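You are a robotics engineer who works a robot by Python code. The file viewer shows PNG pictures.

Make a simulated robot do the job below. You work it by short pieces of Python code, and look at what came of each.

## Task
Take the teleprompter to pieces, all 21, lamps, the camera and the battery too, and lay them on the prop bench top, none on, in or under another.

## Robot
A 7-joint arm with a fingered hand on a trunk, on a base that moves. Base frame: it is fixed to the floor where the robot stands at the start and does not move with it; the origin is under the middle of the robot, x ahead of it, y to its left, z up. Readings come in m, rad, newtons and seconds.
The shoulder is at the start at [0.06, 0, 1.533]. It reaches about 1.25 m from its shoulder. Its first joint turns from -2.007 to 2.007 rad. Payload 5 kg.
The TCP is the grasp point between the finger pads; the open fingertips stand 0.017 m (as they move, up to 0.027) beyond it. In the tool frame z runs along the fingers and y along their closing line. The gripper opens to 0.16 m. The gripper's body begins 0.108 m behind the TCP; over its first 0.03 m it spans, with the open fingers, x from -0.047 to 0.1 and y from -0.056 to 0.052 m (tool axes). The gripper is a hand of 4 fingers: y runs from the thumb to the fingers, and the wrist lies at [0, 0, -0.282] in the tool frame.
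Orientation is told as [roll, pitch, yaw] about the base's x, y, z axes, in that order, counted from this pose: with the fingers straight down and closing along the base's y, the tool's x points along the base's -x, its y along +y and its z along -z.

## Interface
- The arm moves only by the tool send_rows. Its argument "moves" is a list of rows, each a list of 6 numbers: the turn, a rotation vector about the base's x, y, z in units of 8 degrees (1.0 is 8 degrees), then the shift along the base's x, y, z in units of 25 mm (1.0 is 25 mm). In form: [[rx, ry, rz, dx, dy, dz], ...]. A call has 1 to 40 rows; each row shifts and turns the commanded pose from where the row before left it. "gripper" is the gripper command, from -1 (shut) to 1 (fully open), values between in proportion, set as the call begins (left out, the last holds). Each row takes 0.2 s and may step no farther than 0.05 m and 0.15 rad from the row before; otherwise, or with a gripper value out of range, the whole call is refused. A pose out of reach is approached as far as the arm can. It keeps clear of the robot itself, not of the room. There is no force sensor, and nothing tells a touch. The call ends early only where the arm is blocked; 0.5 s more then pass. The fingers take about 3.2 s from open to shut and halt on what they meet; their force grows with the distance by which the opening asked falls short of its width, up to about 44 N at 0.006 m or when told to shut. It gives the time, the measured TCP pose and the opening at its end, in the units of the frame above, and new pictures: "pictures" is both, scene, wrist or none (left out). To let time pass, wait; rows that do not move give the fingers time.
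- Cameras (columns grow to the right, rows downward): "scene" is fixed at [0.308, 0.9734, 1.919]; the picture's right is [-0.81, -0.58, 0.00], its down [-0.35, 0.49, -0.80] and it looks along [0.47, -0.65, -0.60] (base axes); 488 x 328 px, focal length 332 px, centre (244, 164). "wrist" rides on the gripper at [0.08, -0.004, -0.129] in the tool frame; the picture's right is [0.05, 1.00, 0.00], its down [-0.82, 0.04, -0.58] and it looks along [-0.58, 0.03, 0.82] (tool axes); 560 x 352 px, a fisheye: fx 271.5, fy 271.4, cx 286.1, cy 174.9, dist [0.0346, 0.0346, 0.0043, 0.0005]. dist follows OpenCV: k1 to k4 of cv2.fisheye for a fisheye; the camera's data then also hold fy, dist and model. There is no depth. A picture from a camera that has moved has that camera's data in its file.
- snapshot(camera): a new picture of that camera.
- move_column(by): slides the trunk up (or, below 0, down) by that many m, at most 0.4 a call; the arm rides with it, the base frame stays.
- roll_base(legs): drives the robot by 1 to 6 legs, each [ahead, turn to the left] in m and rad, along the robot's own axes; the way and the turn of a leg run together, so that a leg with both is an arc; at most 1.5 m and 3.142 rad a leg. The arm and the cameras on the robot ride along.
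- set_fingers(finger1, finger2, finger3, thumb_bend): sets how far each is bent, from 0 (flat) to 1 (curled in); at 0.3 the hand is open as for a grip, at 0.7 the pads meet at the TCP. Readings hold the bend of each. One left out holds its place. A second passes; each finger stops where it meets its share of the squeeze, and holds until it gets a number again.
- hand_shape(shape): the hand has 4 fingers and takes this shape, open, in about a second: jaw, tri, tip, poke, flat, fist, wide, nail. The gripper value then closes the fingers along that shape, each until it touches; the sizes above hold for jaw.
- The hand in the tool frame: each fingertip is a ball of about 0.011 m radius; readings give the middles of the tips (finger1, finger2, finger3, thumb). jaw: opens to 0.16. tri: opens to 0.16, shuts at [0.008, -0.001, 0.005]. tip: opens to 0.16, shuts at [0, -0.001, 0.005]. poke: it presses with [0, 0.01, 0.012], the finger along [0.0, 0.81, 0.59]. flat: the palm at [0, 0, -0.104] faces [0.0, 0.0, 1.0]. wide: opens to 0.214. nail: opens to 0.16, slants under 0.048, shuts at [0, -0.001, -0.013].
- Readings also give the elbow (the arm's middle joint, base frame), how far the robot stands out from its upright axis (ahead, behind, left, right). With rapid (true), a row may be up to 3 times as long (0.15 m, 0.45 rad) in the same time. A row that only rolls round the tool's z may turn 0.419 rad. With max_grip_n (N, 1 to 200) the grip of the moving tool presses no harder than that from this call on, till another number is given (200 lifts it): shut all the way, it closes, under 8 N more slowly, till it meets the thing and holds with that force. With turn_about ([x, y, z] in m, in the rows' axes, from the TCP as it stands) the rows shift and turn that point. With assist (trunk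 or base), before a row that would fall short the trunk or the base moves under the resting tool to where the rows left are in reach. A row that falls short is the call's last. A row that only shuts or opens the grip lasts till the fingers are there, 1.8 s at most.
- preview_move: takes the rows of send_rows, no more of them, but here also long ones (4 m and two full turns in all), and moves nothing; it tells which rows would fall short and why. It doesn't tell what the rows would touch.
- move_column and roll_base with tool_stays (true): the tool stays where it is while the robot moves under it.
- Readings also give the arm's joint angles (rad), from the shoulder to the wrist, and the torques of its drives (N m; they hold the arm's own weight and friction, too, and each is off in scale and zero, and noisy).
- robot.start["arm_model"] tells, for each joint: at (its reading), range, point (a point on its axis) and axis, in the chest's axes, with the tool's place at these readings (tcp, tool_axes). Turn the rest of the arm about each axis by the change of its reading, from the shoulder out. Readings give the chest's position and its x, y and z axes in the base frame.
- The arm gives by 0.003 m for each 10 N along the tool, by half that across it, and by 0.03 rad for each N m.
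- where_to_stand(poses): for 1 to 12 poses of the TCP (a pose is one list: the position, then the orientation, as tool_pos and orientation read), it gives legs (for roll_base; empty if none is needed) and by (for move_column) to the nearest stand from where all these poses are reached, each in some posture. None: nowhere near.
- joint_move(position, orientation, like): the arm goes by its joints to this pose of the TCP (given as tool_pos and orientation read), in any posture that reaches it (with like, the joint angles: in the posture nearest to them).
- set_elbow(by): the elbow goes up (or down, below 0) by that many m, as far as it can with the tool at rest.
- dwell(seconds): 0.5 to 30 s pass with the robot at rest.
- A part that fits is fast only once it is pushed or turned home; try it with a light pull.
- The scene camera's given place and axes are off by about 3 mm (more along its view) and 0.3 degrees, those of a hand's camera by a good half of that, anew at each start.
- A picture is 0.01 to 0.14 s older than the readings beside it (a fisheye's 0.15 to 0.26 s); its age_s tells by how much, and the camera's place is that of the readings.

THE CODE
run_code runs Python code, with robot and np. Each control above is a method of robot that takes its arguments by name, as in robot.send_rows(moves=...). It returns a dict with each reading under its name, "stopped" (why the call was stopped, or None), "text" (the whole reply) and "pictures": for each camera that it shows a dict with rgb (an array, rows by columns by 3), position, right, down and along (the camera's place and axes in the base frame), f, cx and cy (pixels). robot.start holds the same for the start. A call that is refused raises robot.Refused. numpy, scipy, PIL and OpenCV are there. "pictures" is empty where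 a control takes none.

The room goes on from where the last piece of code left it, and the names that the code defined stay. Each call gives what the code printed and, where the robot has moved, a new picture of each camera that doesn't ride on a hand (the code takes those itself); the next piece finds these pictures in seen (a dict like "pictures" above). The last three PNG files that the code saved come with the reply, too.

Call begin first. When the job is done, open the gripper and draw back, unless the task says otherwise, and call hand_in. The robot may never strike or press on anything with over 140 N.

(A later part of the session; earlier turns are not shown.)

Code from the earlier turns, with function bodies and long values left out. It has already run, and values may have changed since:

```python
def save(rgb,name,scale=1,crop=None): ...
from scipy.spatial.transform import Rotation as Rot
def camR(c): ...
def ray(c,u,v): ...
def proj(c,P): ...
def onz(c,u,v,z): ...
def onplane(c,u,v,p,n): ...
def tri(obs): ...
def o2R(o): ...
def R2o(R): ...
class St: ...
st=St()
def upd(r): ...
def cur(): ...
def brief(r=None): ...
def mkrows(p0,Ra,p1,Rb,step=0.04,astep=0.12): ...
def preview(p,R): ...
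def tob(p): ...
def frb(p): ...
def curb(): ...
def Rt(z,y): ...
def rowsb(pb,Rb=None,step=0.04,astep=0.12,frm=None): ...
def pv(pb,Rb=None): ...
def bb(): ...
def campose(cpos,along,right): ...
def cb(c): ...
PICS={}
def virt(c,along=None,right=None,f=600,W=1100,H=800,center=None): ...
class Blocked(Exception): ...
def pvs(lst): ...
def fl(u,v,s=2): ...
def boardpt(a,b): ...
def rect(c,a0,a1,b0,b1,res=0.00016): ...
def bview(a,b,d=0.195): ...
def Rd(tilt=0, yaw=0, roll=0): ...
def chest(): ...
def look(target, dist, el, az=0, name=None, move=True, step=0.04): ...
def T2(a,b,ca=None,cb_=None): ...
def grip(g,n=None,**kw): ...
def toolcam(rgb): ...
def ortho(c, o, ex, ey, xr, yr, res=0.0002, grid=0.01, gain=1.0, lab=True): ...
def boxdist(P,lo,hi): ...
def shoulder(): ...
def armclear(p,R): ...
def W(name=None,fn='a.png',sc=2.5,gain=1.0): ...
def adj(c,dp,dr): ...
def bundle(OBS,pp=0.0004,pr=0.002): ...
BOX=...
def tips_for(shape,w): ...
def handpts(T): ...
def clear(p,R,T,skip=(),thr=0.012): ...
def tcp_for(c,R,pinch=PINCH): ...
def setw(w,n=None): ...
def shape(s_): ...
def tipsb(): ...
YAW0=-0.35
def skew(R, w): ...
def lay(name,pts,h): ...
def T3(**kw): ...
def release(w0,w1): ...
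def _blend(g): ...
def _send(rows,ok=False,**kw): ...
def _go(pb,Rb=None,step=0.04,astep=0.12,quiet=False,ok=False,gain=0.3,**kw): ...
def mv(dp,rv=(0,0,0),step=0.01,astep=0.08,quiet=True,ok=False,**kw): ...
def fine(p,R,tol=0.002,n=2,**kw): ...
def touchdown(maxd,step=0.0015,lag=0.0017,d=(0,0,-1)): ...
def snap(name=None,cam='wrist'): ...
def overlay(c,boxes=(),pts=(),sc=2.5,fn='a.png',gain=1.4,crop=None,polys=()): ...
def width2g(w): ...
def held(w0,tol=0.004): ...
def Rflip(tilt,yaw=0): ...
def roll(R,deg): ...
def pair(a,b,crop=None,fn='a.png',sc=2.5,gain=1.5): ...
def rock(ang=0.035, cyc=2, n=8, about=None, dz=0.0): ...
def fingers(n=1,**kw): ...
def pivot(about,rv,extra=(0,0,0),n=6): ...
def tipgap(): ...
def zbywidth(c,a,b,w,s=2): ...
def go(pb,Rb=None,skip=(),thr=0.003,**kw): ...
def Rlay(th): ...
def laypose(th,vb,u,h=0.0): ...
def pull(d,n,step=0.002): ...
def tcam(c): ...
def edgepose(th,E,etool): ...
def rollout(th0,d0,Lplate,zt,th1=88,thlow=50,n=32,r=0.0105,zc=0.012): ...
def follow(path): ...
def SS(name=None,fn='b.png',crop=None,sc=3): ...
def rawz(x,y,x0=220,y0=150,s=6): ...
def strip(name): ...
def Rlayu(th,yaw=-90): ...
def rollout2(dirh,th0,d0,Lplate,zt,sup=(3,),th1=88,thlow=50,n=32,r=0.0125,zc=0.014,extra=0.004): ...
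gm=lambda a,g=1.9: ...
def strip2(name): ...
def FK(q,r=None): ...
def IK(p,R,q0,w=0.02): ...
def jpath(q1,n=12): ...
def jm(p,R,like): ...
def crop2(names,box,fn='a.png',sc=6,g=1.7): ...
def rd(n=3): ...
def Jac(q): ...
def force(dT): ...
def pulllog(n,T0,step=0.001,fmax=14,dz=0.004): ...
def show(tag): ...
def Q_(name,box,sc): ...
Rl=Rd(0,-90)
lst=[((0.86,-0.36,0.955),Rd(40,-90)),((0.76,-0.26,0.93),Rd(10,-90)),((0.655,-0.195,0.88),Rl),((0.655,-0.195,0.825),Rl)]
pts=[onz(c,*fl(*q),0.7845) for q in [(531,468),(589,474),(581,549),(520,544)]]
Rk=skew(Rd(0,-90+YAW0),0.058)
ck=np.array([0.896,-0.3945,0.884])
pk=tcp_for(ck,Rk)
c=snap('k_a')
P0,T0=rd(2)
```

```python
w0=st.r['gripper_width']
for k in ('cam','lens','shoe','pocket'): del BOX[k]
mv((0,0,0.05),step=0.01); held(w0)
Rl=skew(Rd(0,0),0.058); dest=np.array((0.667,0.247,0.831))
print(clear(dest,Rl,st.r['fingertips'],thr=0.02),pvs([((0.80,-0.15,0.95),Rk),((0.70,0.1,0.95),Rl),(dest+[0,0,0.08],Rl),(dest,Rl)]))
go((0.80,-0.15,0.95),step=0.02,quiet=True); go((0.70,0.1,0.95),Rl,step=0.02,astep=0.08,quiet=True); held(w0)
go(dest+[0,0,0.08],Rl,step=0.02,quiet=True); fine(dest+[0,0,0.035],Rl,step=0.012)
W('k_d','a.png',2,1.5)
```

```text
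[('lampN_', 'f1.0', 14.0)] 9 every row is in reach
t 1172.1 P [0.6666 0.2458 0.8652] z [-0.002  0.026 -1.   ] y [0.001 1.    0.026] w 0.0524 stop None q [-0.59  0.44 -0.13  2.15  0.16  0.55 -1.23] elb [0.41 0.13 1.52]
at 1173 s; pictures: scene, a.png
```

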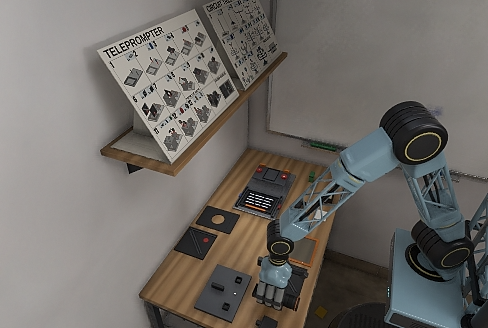

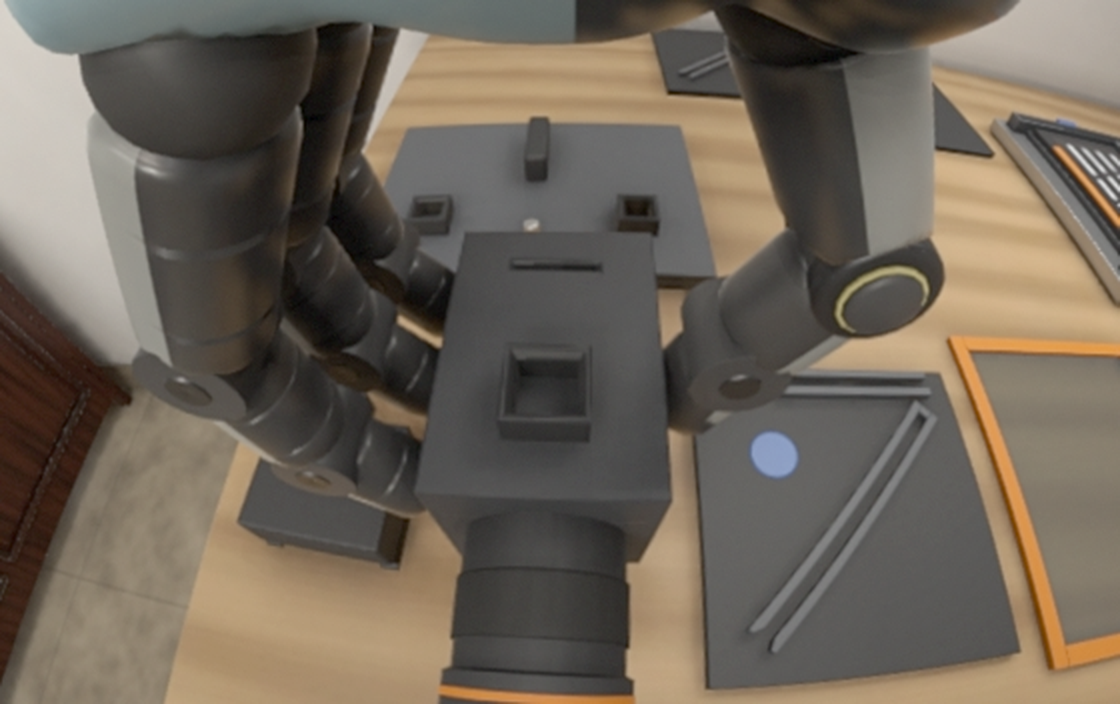

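```python
mv((0,0,-0.027),step=0.006)
ok=touchdown(0.015)
if ok:
    mv((0,0,0.001)); release(0.053,0.072); mv((0,0,0.08),step=0.012)
c=W('k_e','a.png',2,1.5)
lay('cam_',[(0.577,0.218,0),(0.742,0.279,0)],0.073)
```

```text
touchdown 0.012 [0.5, 2.6, 0.5, 1.3, 0.0, 0.8, 0.6, 1.7] P [0.6666 0.2466 0.8285]
cam_ [[0.577, 0.218, 0.782], [0.742, 0.279, 0.855]]
at 1184 s; pictures: scene, a.png
```

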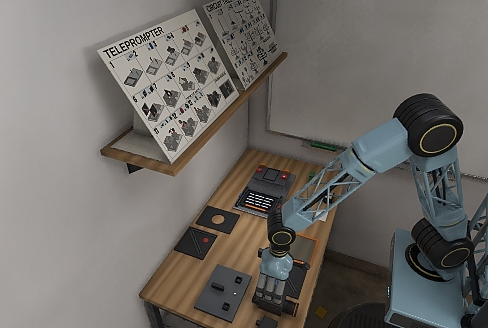

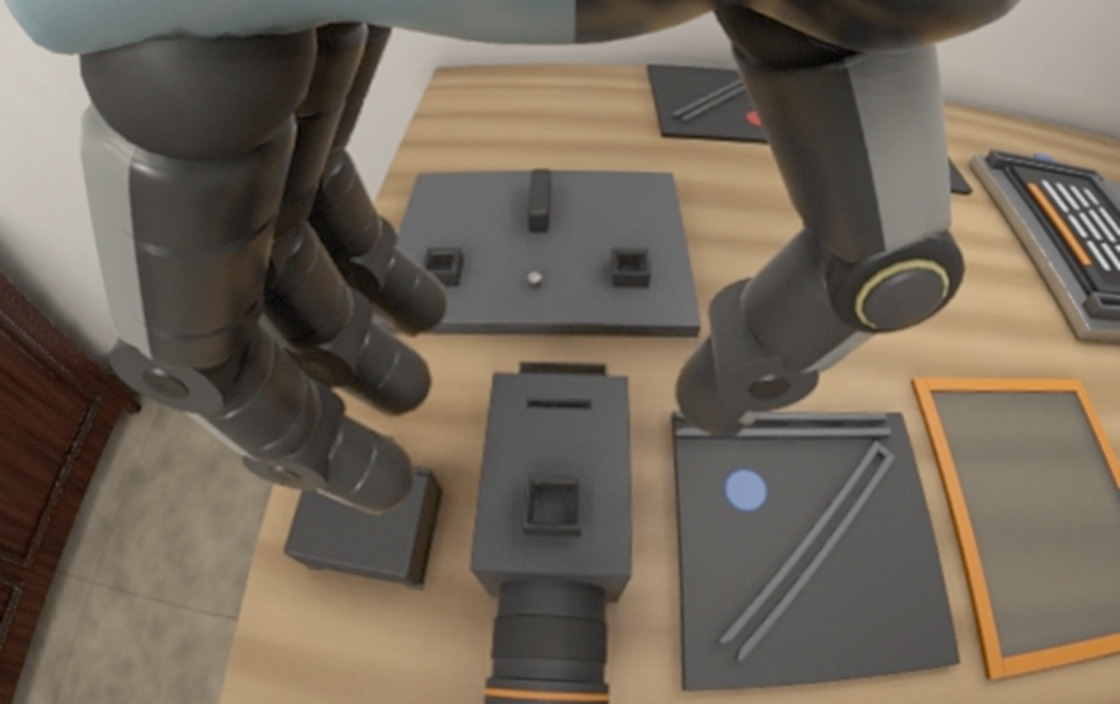

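```python
mv((0,0,0.05),step=0.02)
go((0.76,-0.1,0.97),Rd(0,0),quiet=True)
shape('nail'); ims=[]; NT={}
for w in (0.10,0.066,0.056,0.048,0.038,0.028,0.016,0.0):
    setw(w,5); print(w,st.r['gripper_width'],st.r['fingertips'][1],st.r['fingertips'][3],st.r['bend']); NT[w]=np.array(st.r['fingertips']); snap('nl%d'%round(w*1000))
box=(150,110,420,240)
g=lambda n:gm(np.rot90(PICS[n]['rgb'],2)[box[1]:box[3],box[0]:box[2]],1.8)
save(np.vstack([np.hstack([g(a),g(b)]) for a,b in [('nl100','nl66'),('nl56','nl48'),('nl38','nl28'),('nl16','nl0')]]),'a.png',2.6)
```

```text
0.1 0.1005 [0.0005, 0.0601, 0.0066] [-0.0004, -0.0631, 0.0044] [0.02, 0.45, 0.03, 0.45]
0.066 0.0656 [0.0003, 0.0443, 0.0025] [0.0001, -0.0465, -0.0013] [0.01, 0.55, 0.01, 0.46]
0.056 0.0562 [0.0005, 0.0388, -0.006] [0.0006, -0.041, -0.0076] [0.01, 0.58, 0.01, 0.42]
0.048 0.0487 [-0.0008, 0.0341, -0.0114] [0.0008, -0.0372, -0.013] [0.02, 0.62, 0.02, 0.45]
0.038 0.0375 [0.0004, 0.0285, -0.0122] [-0.0011, -0.0318, -0.0139] [0.02, 0.65, 0.02, 0.5]
0.028 0.0278 [-0.0001, 0.024, -0.0116] [-0.0001, -0.0261, -0.014] [0.03, 0.68, 0.02, 0.53]
0.016 0.0164 [0.0005, 0.0194, -0.0127] [0.0008, -0.0211, -0.0135] [0.01, 0.71, 0.02, 0.57]
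0.0 0.0 [0.0, 0.0074, -0.0122] [-0.0002, -0.0119, -0.0139] [0.17, 0.75, 0.14, 0.85]
at 1208 s; pictures: scene, a.png
```

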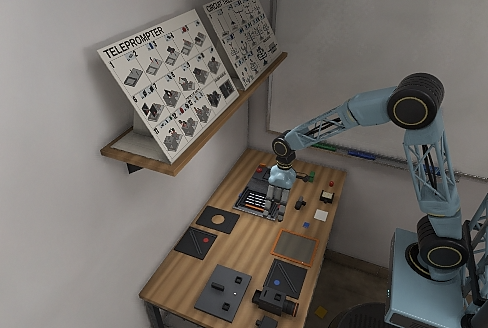

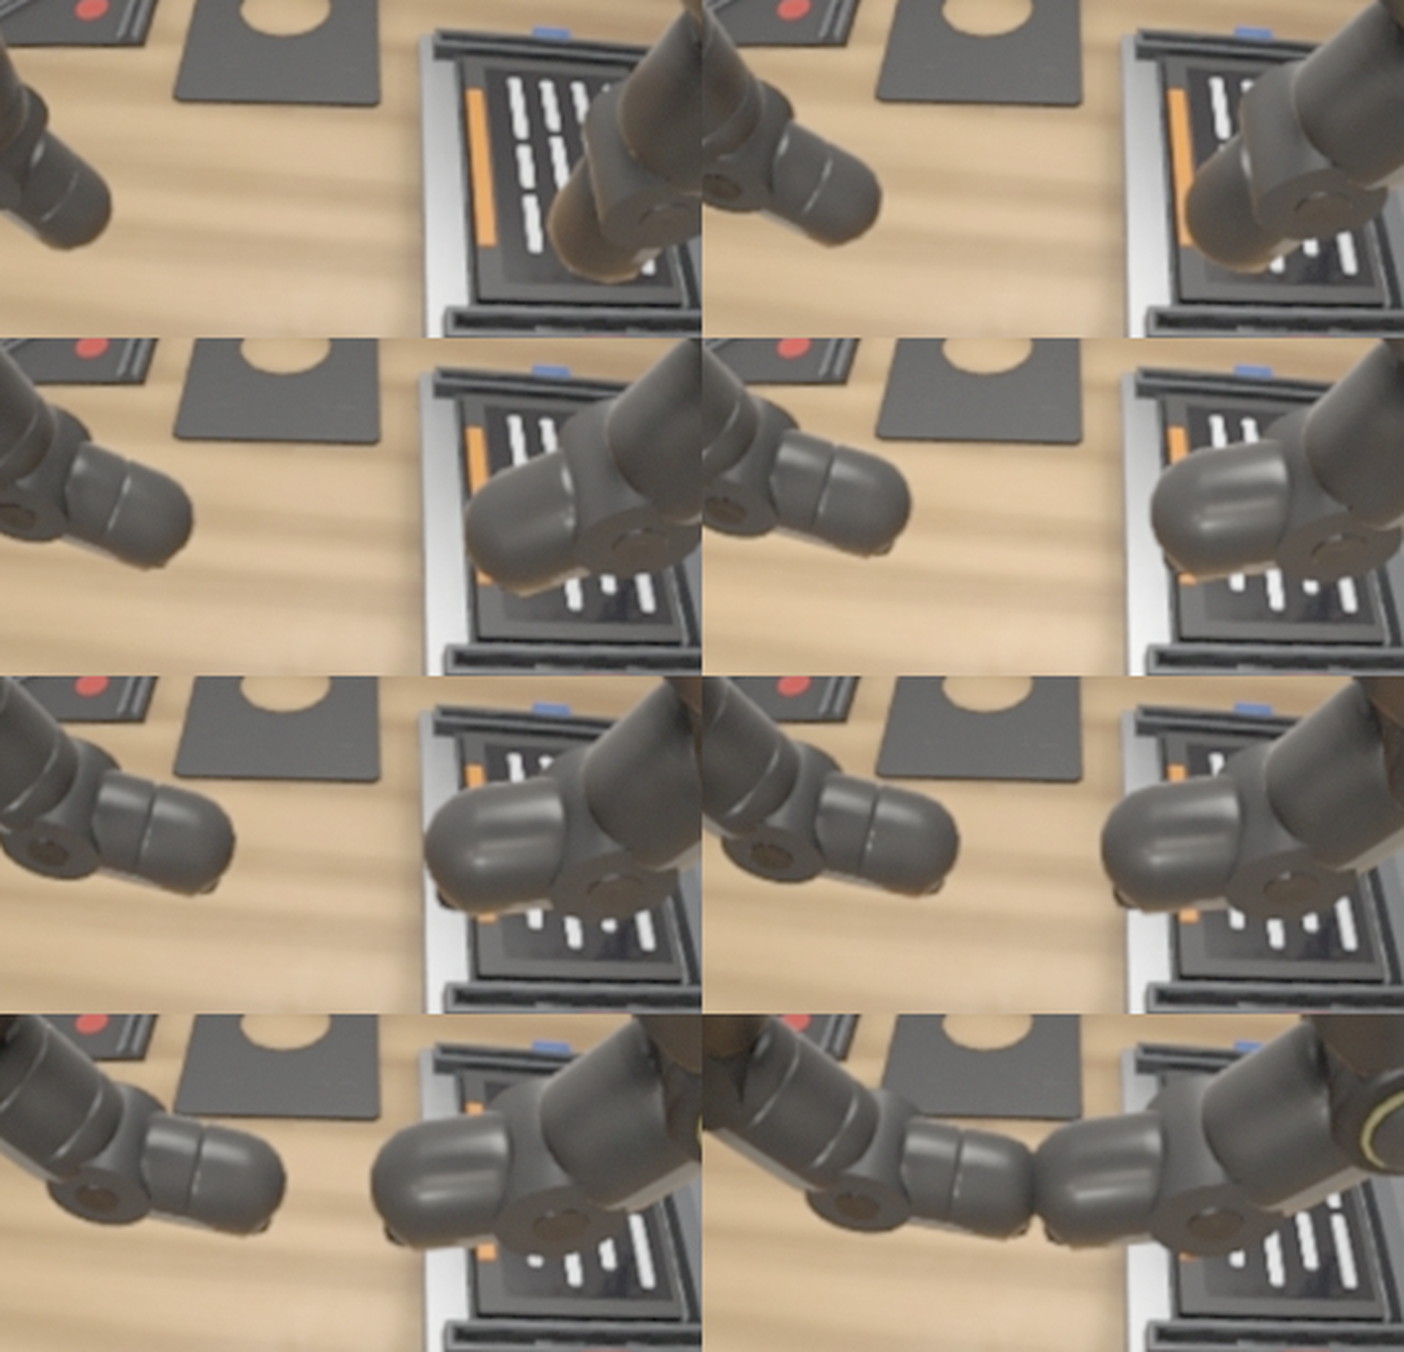

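```python
shape('tip'); setw(0.036)
Rn=Rd(0,-90)
go((0.83,-0.33,0.95),Rn,quiet=True); fine(np.array((0.828,-0.396,0.895)),Rn); c=snap('n_a')
fine(np.array((0.963,-0.396,0.895)),Rn); c2=snap('n_b')
a=ortho(c,(0,0,0.852),(1,0,0),(0,1,0),(0.875,0.795),(-0.45,-0.35),res=0.00012,gain=1.6)
b=ortho(c2,(0,0,0.852),(1,0,0),(0,1,0),(0.995,0.915),(-0.45,-0.35),res=0.00012,gain=1.6)
h=min(len(a),len(b)); save(np.hstack([b[:h],a[:h]]),'a.png',1)
save(ortho(PICS['m_a'],(0.8145,0,0),(0,1,0),(0,0,1),(-0.335,-0.46),(0.875,0.79),res=0.0001,gain=1.6,grid=0.005),'b.png',1)
```

```text
t 1217.4 P [ 0.8277 -0.3947  0.8949] z [ 0.     0.002 -1.   ] y [ 1. -0.  0.] w 0.0356 stop None q [ 0.16  0.79 -0.61  1.55  0.52  0.97 -0.92] elb [ 0.57 -0.09  1.41]
t 1219.6 P [ 0.9642 -0.3965  0.8939] z [-0.002 -0.    -1.   ] y [ 1.     0.004 -0.002] w 0.0356 stop None q [ 0.2   1.01 -0.58  1.09  0.52  1.18 -0.75] elb [ 0.63 -0.11  1.32]
at 1220 s; pictures: scene, a.png, b.png
```

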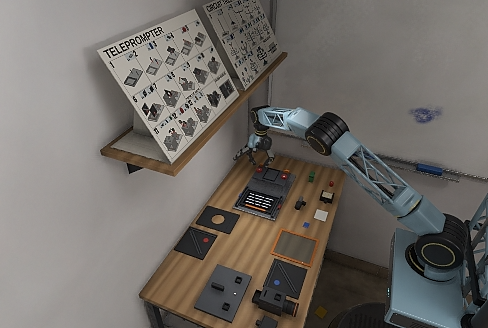

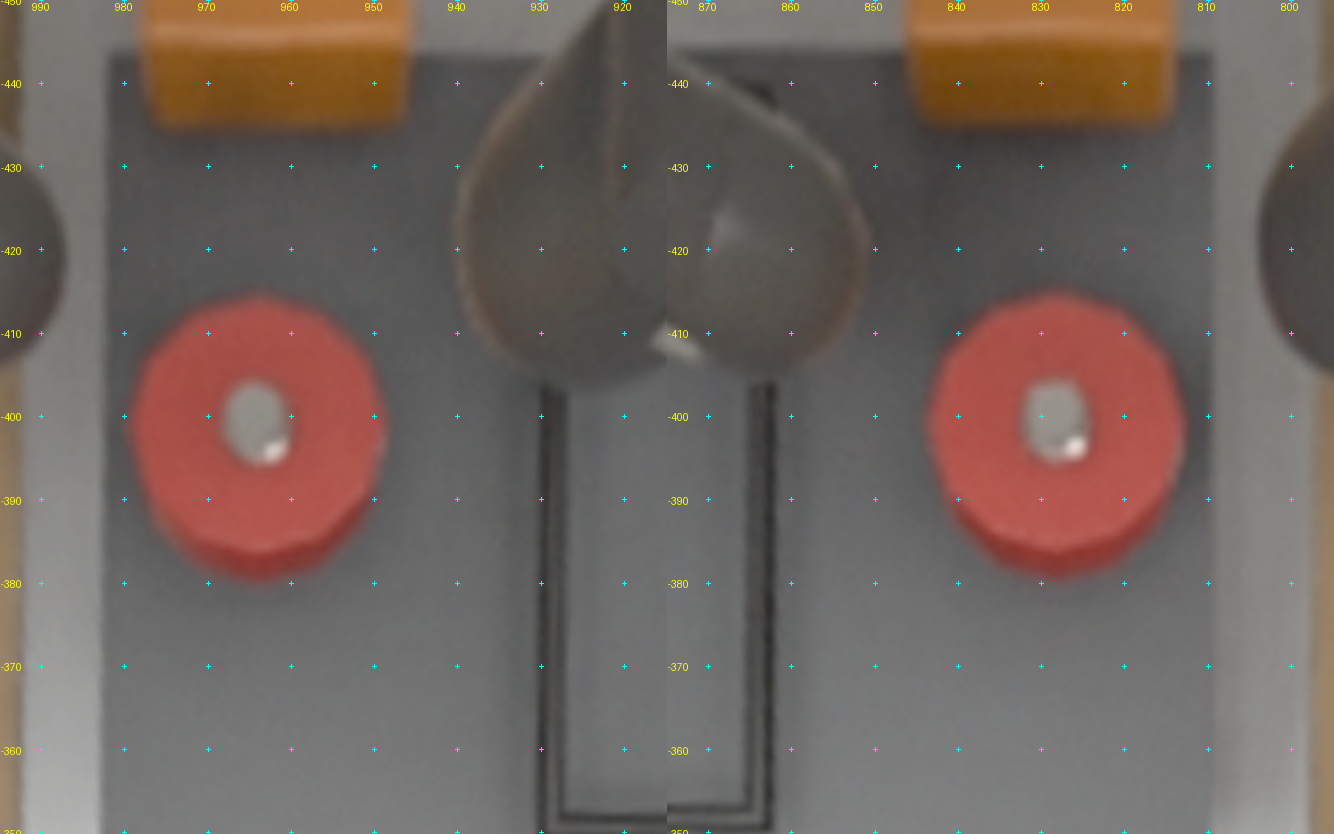

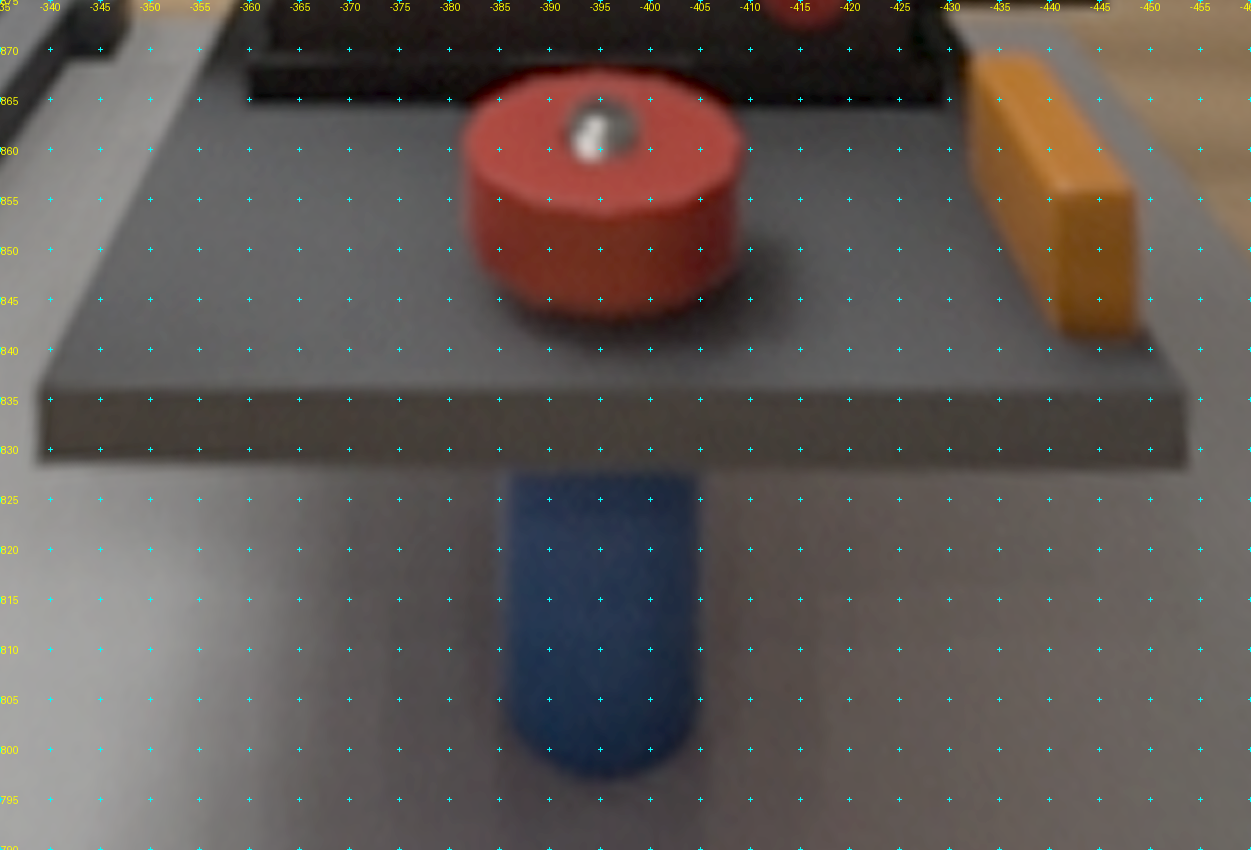

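```python
BOX['nutN']=((0.813,-0.413,0.843),(0.843,-0.383,0.8537)); BOX['nutF']=((0.949,-0.413,0.843),(0.979,-0.383,0.8537)); BOX['sled']=((0.809,-0.451,0.832),(0.982,-0.34,0.840)); BOX['rim']=((0.862,-0.444,0.84),(0.931,-0.35,0.845))
setw(0.038)
Rn=skew(Rd(0,-90),0.03); cn=np.array([0.828,-0.3975,0.8510]); pn=tcp_for(cn,Rn)
go(pn+[0,0,0.04],Rn,quiet=True); fine(pn+[0,0,0.006],Rn,step=0.008,thr=-0.002); P0,T0=rd(2)
for i in range(6):
    mv((0,0,-0.0015)); P,T=rd(1); F=force(T-T0); print(P.round(4),round((st.cmd[0][2]-P[2])*1000,1),F,tipsb()[[1,3],2].round(4))
    if F[2]<-3.5: break
setw(0,30); show('shut'); print(tipsb()[[1,3]].round(4)); snap('n_c')
pulllog(12,T0,step=0.0012,fmax=20,dz=0.004)
snap('n_d'); crop2(['n_c','n_d'],(210,150,350,270),sc=5,g=1.8)
```

```text
t 1223.5 P [ 0.8289 -0.3973  0.8625] z [ 0.045 -0.001 -0.999] y [0.999 0.001 0.045] w 0.0372 stop None q [ 0.19  0.81 -0.56  1.59  0.57  0.87 -0.97] elb [ 0.57 -0.1   1.4 ]
[ 0.8298 -0.3974  0.8607] -0.0 [ 0.8 -0.4 -2.3] [0.8548 0.8552]
[ 0.829  -0.3975  0.8596] -0.4 [ 1.  -0.1 -4.8] [0.8549 0.8539]
shut [ 0.8284 -0.3988  0.8579] 1.3 [-0.3  1.6  1.9] 0.045
[[ 0.8499 -0.3995  0.8524]
 [ 0.8048 -0.3991  0.8538]]
[ 0.8283 -0.3988  0.8581] 2.3 [-0.4  2.9  2.7] 0.0451
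[ 0.8283 -0.3988  0.8582] 3.4 [-0.6  2.5  5.5] 0.0453
[ 0.8283 -0.3988  0.8584] 4.4 [-1.   2.5  7.6] 0.0453
[ 0.8283 -0.3988  0.8586] 5.4 [0.2 3.  8.9] 0.0453
[ 0.8304 -0.3976  0.8593] 5.9 [-1.2  3.9 13.8] 0.0453
[ 0.8303 -0.3975  0.8596] 6.8 [-0.7  3.7 14.7] 0.0453
[ 0.8274 -0.3983  0.8683] -0.7 [ 6.5  0.6 -3.6] 0.0168
at 1234 s; pictures: scene, a.png
```

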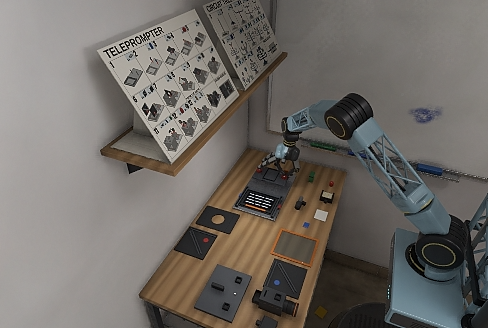

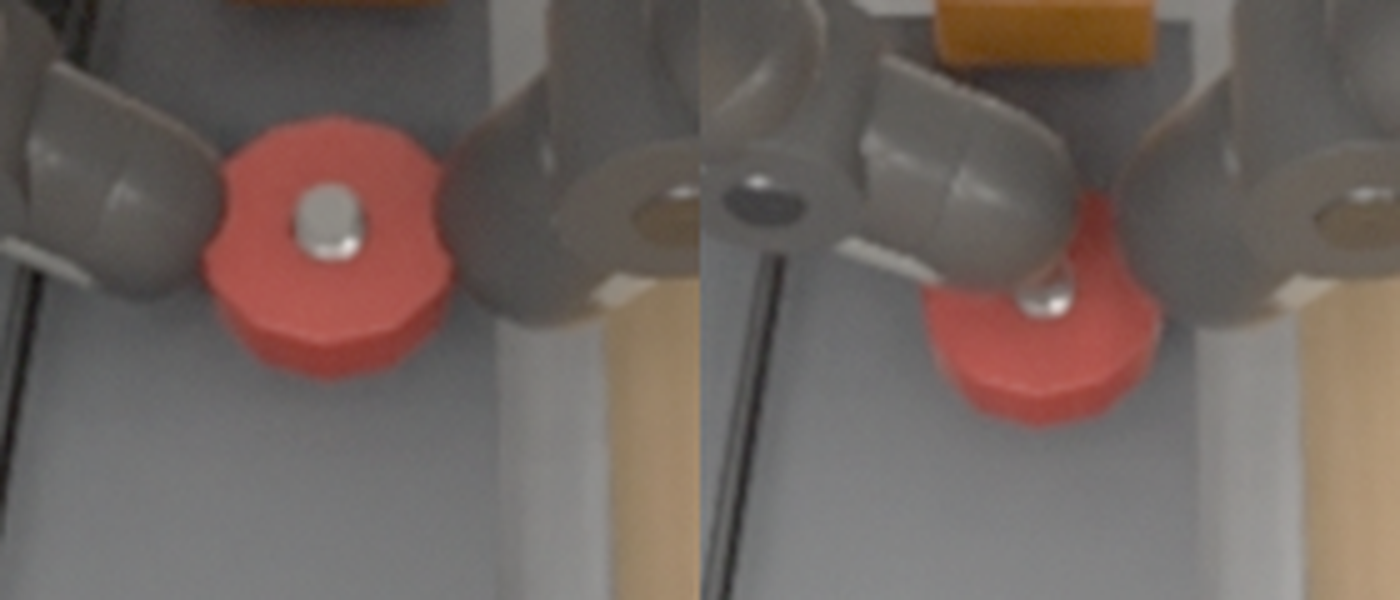

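```python
setw(0.038)
go(pn+[0,-0.0003,0.005],Rn,step=0.004,thr=-0.004,quiet=True); P0,T0=rd(2)
for i in range(8):
    mv((0,0,-0.0012)); P,T=rd(1); F=force(T-T0); lag=st.cmd[0][2]-P[2]; print(P.round(4),round(lag*1000,1),F,tipsb()[[1,3],2].round(4))
    if lag<-0.002: break
setw(0,32); P=show('shut'); print(tipsb()[[1,3]].round(4)); snap('n_e')
mv((0,0,0.001))
pulllog(12,T0,step=0.0012,fmax=19,dz=0.004)
snap('n_f'); crop2(['n_e','n_f'],(210,150,350,270),sc=5,g=1.8)
```

```text
[ 0.8284 -0.3983  0.8609] -0.9 [-0.1  1.4 -1.2] [0.8552 0.8553]
[ 0.8274 -0.3975  0.8588] -0.0 [ 0.4 -0.2 -1.8] [0.8542 0.8532]
[ 0.8288 -0.398   0.8581] -0.5 [ 1.8 -0.5 -2. ] [0.8535 0.8525]
[ 0.8276 -0.3982  0.8585] -2.1 [ 2.8  0.  -4.2] [0.8538 0.8528]
shut [ 0.8296 -0.399   0.8571] -0.7 [-1.6  1.  -4.1] 0.0445
[[ 0.8486 -0.3989  0.8517]
 [ 0.804  -0.3992  0.8529]]
[ 0.8289 -0.3995  0.8582] 0.4 [-2.1  1.2 -2.5] 0.0445
[ 0.8288 -0.3996  0.8583] 1.5 [-1.9  2.2  2.1] 0.0445
[ 0.8286 -0.3998  0.8584] 2.6 [-4.7  2.5  5.6] 0.0436
[ 0.8287 -0.3998  0.8586] 3.6 [-1.8  3.2  7.5] 0.0436
[ 0.8297 -0.3988  0.858 ] 5.4 [-2.7  4.7  9.9] 0.0447
[ 0.8297 -0.3989  0.8582] 6.4 [-2.7  4.6 12.9] 0.0447
[ 0.8302 -0.4015  0.8666] -0.8 [-4.2 10.  -3.8] 0.0299
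at 1250 s; pictures: scene, a.png
```

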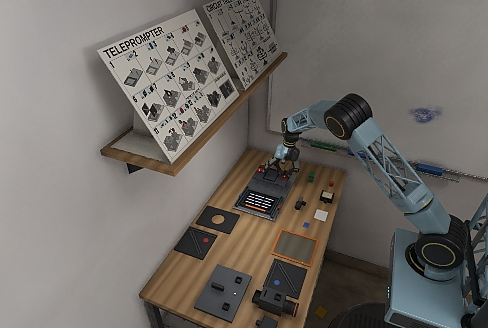

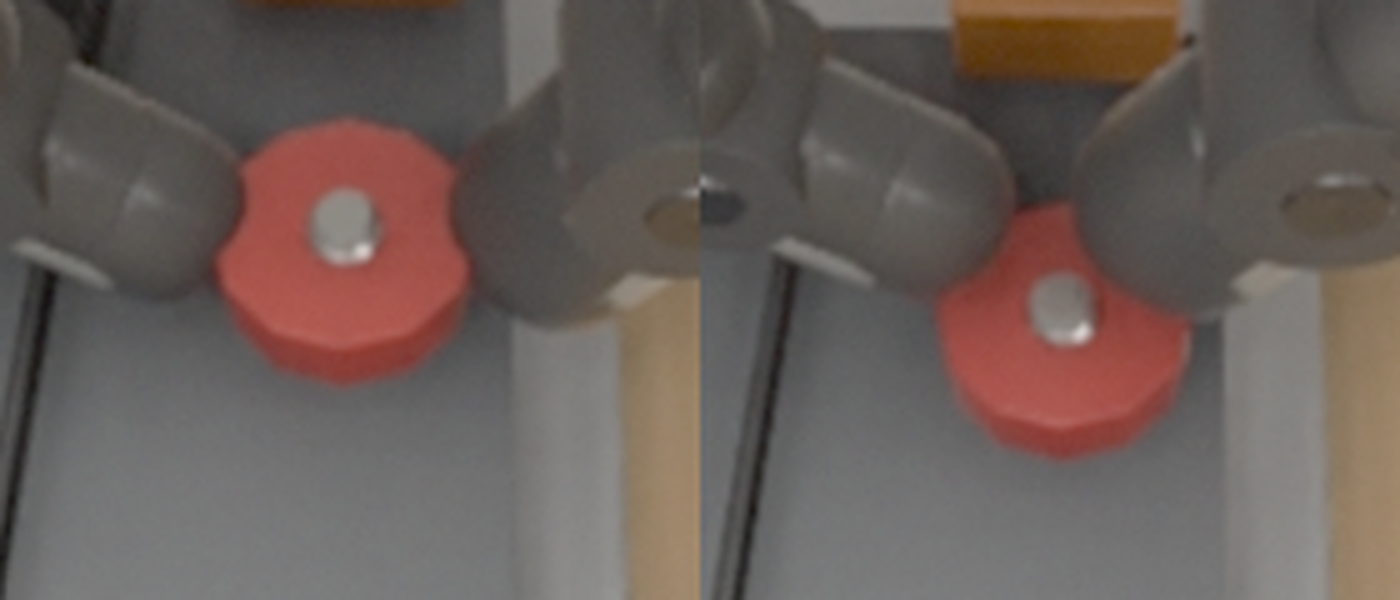

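```python
setw(0.038)
cn=np.array([0.828,-0.3958,0.8510]); pn=tcp_for(cn,Rn)
go(pn+[0,0,0.004],Rn,step=0.004,thr=-0.004,quiet=True); P0,T0=rd(2)
mv((0,0,-0.004),step=0.002); show('down'); print(tipsb()[[1,3]].round(4))
setw(0,22); P=show('shut'); print(tipsb()[[1,3]].round(4)); mv((0,0,0.0015)); P,Tq=rd(2); snap('n_g0')
about=np.array([0.828,-0.396,0.852])+(st.cmd[0]-P)*[1,1,0]
yaw=lambda R:np.degrees(np.arctan2(R[1,1],R[0,1]))
for i in range(3):
    pivot(about,(0,0,np.radians(4)),n=2); P,T=rd(2); print(P.round(4),round(yaw(st.cmd[1]),1),round(yaw(curb()[1]),1),(T-Tq).round(2),tipgap()); snap('n_g%d'%(i+1))
ims=[ortho(PICS['n_g%d'%i],(0,0,0.8537),(1,0,0),(0,1,0),(0.853,0.803),(-0.422,-0.372),res=0.00014,gain=1.6,grid=0) for i in range(4)]
save(np.hstack(ims),'a.png',1)
```

```text
down [ 0.83   -0.3955  0.8597] -3.6 [ 0.4  0.  -7.5] 0.0604
[[ 0.8585 -0.3953  0.8558]
 [ 0.7981 -0.3951  0.8542]]
shut [ 0.8308 -0.3965  0.8583] -2.2 [-5.1  0.2 -6.5] 0.0459
[[ 0.8472 -0.3962  0.8519]
 [ 0.8012 -0.3965  0.8527]]
[ 0.832  -0.3982  0.8598] 4.0 3.9 [-2.09 -1.17  1.84 -0.49  0.32  0.66 -0.14] 0.0456
[ 0.8325 -0.3982  0.8598] 8.0 7.8 [-1.72 -1.96  2.31 -0.23  0.36  0.44 -0.18] 0.045
[ 0.8324 -0.3981  0.8599] 12.0 11.9 [-0.63 -0.62  1.83  1.7   0.03  1.14 -0.22] 0.0441
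at 1266 s; pictures: scene, a.png
```

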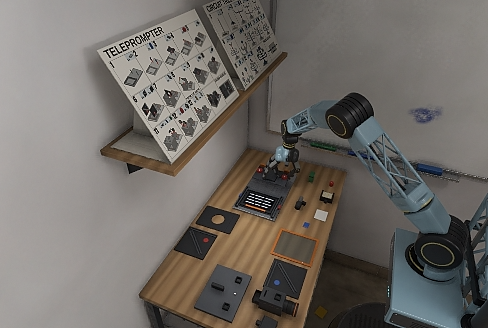

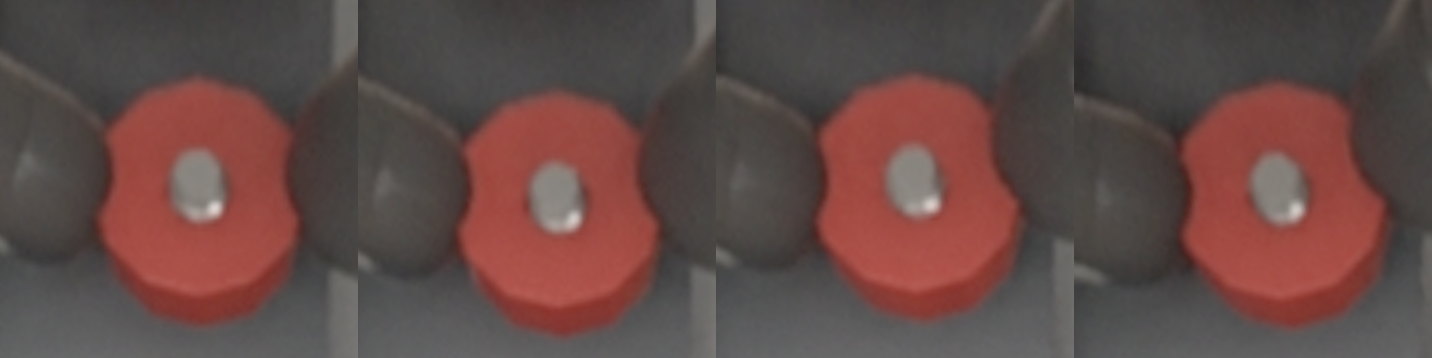

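```python
setw(0.036)
Rn=Rd(0,-90)@Rot.from_rotvec([-0.055,0,0]).as_matrix()
cn=np.array([0.8255,-0.3958,0.8510]); pn=tcp_for(cn,Rn)
go(pn+[0,0,0.006],Rn,step=0.004,astep=0.05,thr=-0.006,quiet=True); setw(0.031); P0,T0=rd(2); print(tipsb()[[1,3]].round(4))
for i in range(8):
    mv((0,0,-0.0015)); P,T=rd(1); F=force(T-T0); lag=st.cmd[0][2]-P[2]; print(P.round(4),round(lag*1000,1),F,tipsb()[[1,3]].round(4).tolist())
    if lag<-0.003: break
setw(0,32); P=show('shut'); print(st.cmd[0].round(4),tipsb()[[1,3]].round(4)); snap('n_h')
crop2(['n_e','n_h'],(210,150,350,270),sc=5,g=1.8)
```

```text
[[ 0.8524 -0.3959  0.857 ]
 [ 0.7974 -0.3961  0.8564]]
[ 0.8271 -0.3955  0.8613] -0.8 [-0.3  1.   0.2] [[0.8534, -0.3955, 0.8567], [0.7984, -0.3957, 0.8561]]
[ 0.8254 -0.3957  0.8593] -0.3 [ 0.2  0.9 -0. ] [[0.8517, -0.3956, 0.8547], [0.7968, -0.3959, 0.8541]]
[ 0.8259 -0.3964  0.8581] -0.6 [-1.6  0.5 -0.4] [[0.8522, -0.3964, 0.8535], [0.7972, -0.3966, 0.8529]]
[ 0.8262 -0.3962  0.8576] -1.6 [-0.9  1.2 -5.9] [[0.8525, -0.3963, 0.8532], [0.7976, -0.3965, 0.8523]]
[ 0.8255 -0.3963  0.8575] -3.0 [-0.2  1.4 -8.7] [[0.8509, -0.3967, 0.8534], [0.7969, -0.3964, 0.8521]]
shut [ 0.8276 -0.3961  0.856 ] -1.5 [-0.1  1.6 -9. ] 0.0464
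[ 0.8262 -0.3959  0.8545] [[ 0.848  -0.3963  0.8525]
 [ 0.8016 -0.3953  0.8515]]
at 1281 s; pictures: scene, a.png
```

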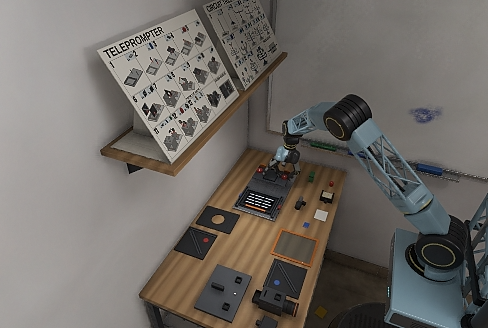

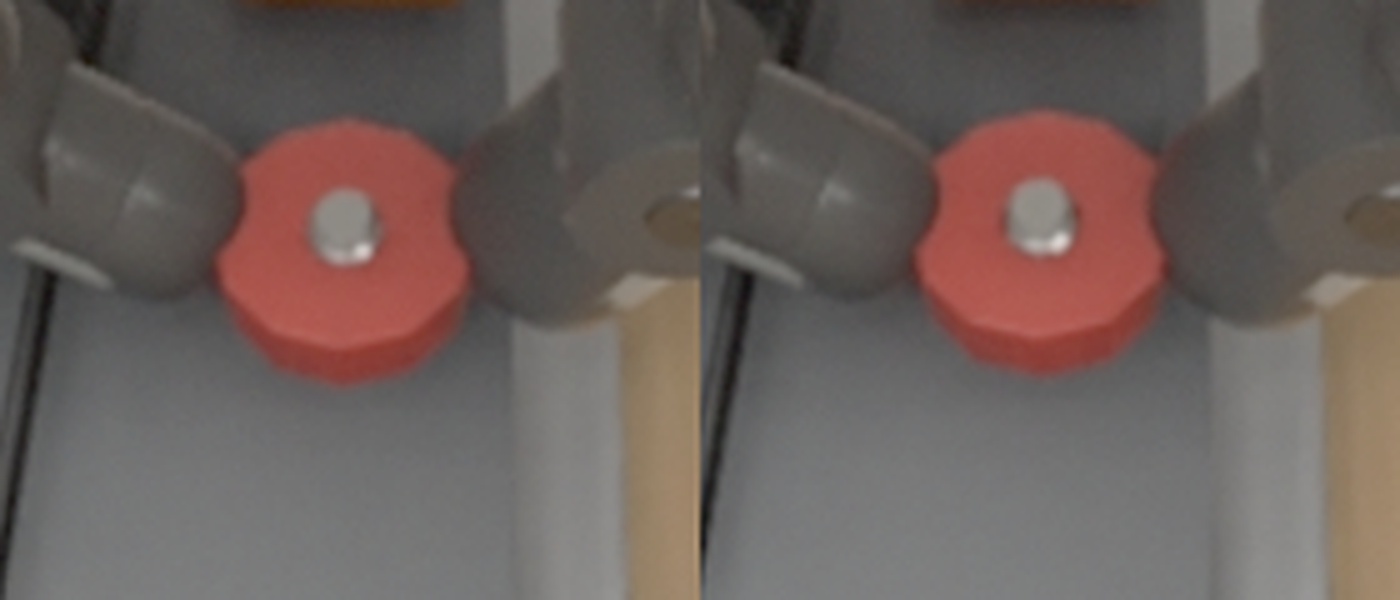

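```python
mv((0.0007,0,0.002))
pulllog(12,T0,step=0.0012,fmax=21,dz=0.005)
snap('n_i'); crop2(['n_h','n_i'],(210,150,350,270),sc=5,g=1.8)
```

```text
[ 0.8276 -0.3964  0.8561] 1.6 [-1.4  4.1 -0.6] 0.0464
[ 0.8276 -0.3964  0.8562] 2.7 [-3.9  5.2  6.5] 0.0464
[ 0.8276 -0.3965  0.8562] 3.9 [-2.1  3.1  4.4] 0.0464
[ 0.8276 -0.3965  0.8562] 5.1 [-1.9  4.9  5.2] 0.0464
[ 0.8279 -0.3967  0.8576] 4.9 [-2.4  4.   9.2] 0.0464
[ 0.8279 -0.3967  0.8579] 5.8 [-2.4  5.1 13.1] 0.0462
[ 0.8271 -0.3959  0.8593] 5.6 [-2.9  4.  15. ] 0.0462
[ 0.8257 -0.3948  0.8589] 7.2 [-1.7  3.8 16.2] 0.0443
at 1287 s; pictures: scene, a.png
```

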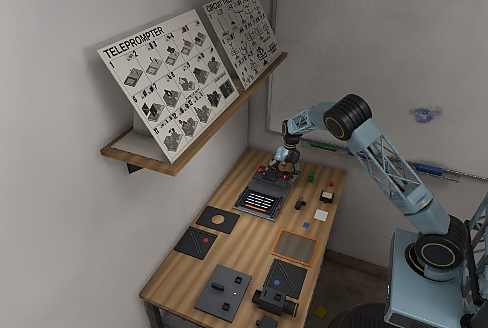

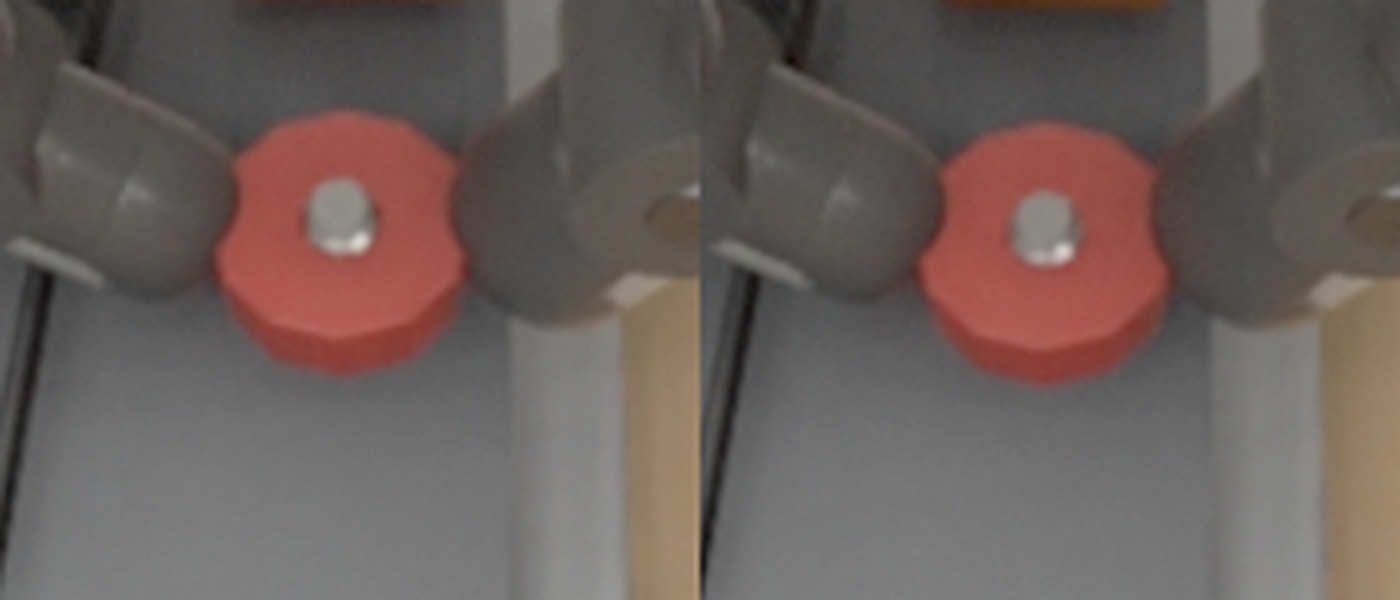

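```python
mv((0,0,-0.006),step=0.003); setw(0.031)
go(pn+[0,0,0.001],Rn,step=0.003,thr=-0.008,quiet=True,gain=0); mv((0,0,-0.003),step=0.0015); show('down')
setw(0,44); P=show('shut'); print(st.cmd[0].round(4),tipsb()[[1,3]].round(4)); snap('n_j')
dz=P[2]-st.cmd[0][2]
mv((0.0007,0,dz)); mv((0,0,0.011),step=0.0055); show('pulled'); print(tipsb()[[1,3]].round(4))
snap('n_k'); crop2(['n_j','n_k'],(210,150,350,270),sc=5,g=1.8)
```

```text
down [ 0.8266 -0.3957  0.8571] -3.1 [-2.1  1.6 -6.3] 0.0501
shut [ 0.8258 -0.3981  0.856 ] -2.0 [-1.4  3.7 -7.7] 0.045
[ 0.8262 -0.3958  0.854 ] [[ 0.8459 -0.3982  0.8532]
 [ 0.8008 -0.3987  0.8527]]
pulled [ 0.8275 -0.4025  0.8675] -0.5 [-2.3 15.5 -0.4] 0.027
[[ 0.8378 -0.4017  0.8661]
 [ 0.8107 -0.4027  0.8661]]
at 1296 s; pictures: scene, a.png
```

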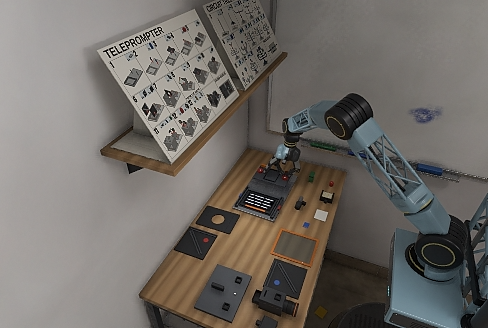

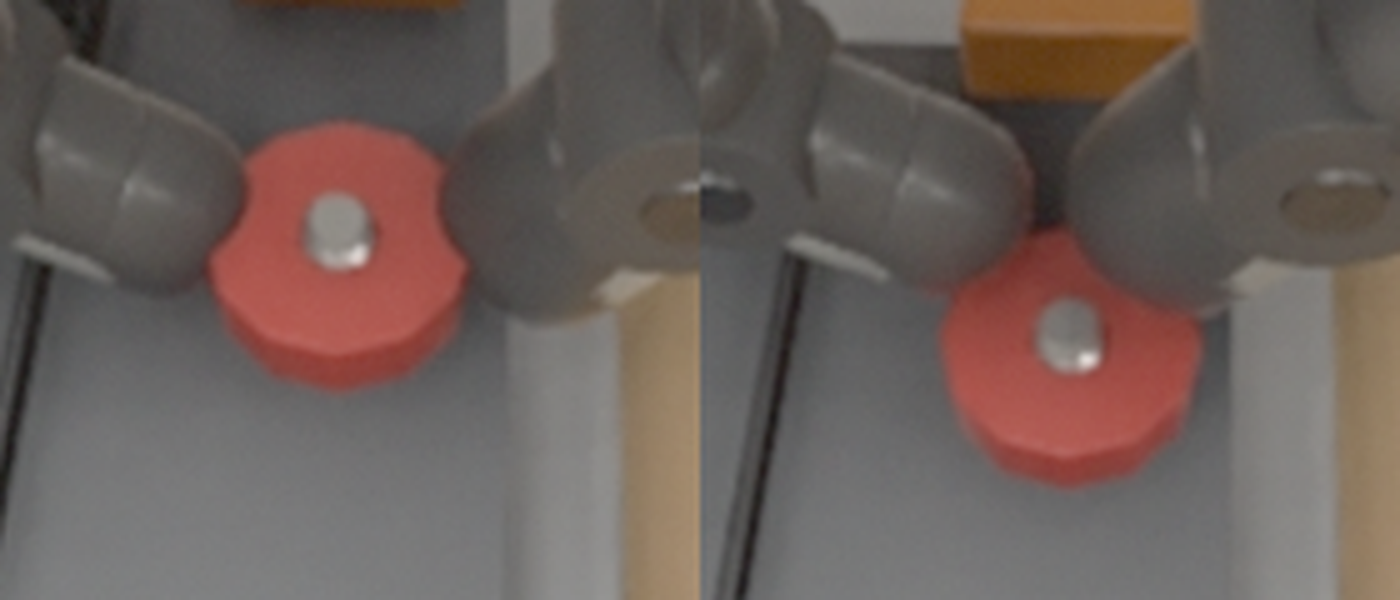

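```python
setw(0.04); mv((0,0,0.03),step=0.01)
for k in ('b0','b1'):
    c=PICS[k]; print(k,c['position'],c['rgb'].shape)
a=rect(PICS['bb1'],0.245,0.332,0.185,0.25,res=0.00008); 
b=rect(PICS['bb0'],0.245,0.332,0.185,0.25,res=0.00008)
save(gm(np.vstack([a,b])[::1],1.2),'a.png',0.7)
save(gm(PICS['b1']['rgb'],1.3),'b.png',2.6)
```

```text
b0 [0.6586 0.1246 1.5658] (352, 560, 3)
b1 [0.7582 0.1245 1.6868] (352, 560, 3)
at 1299 s; pictures: scene, a.png, b.png
```

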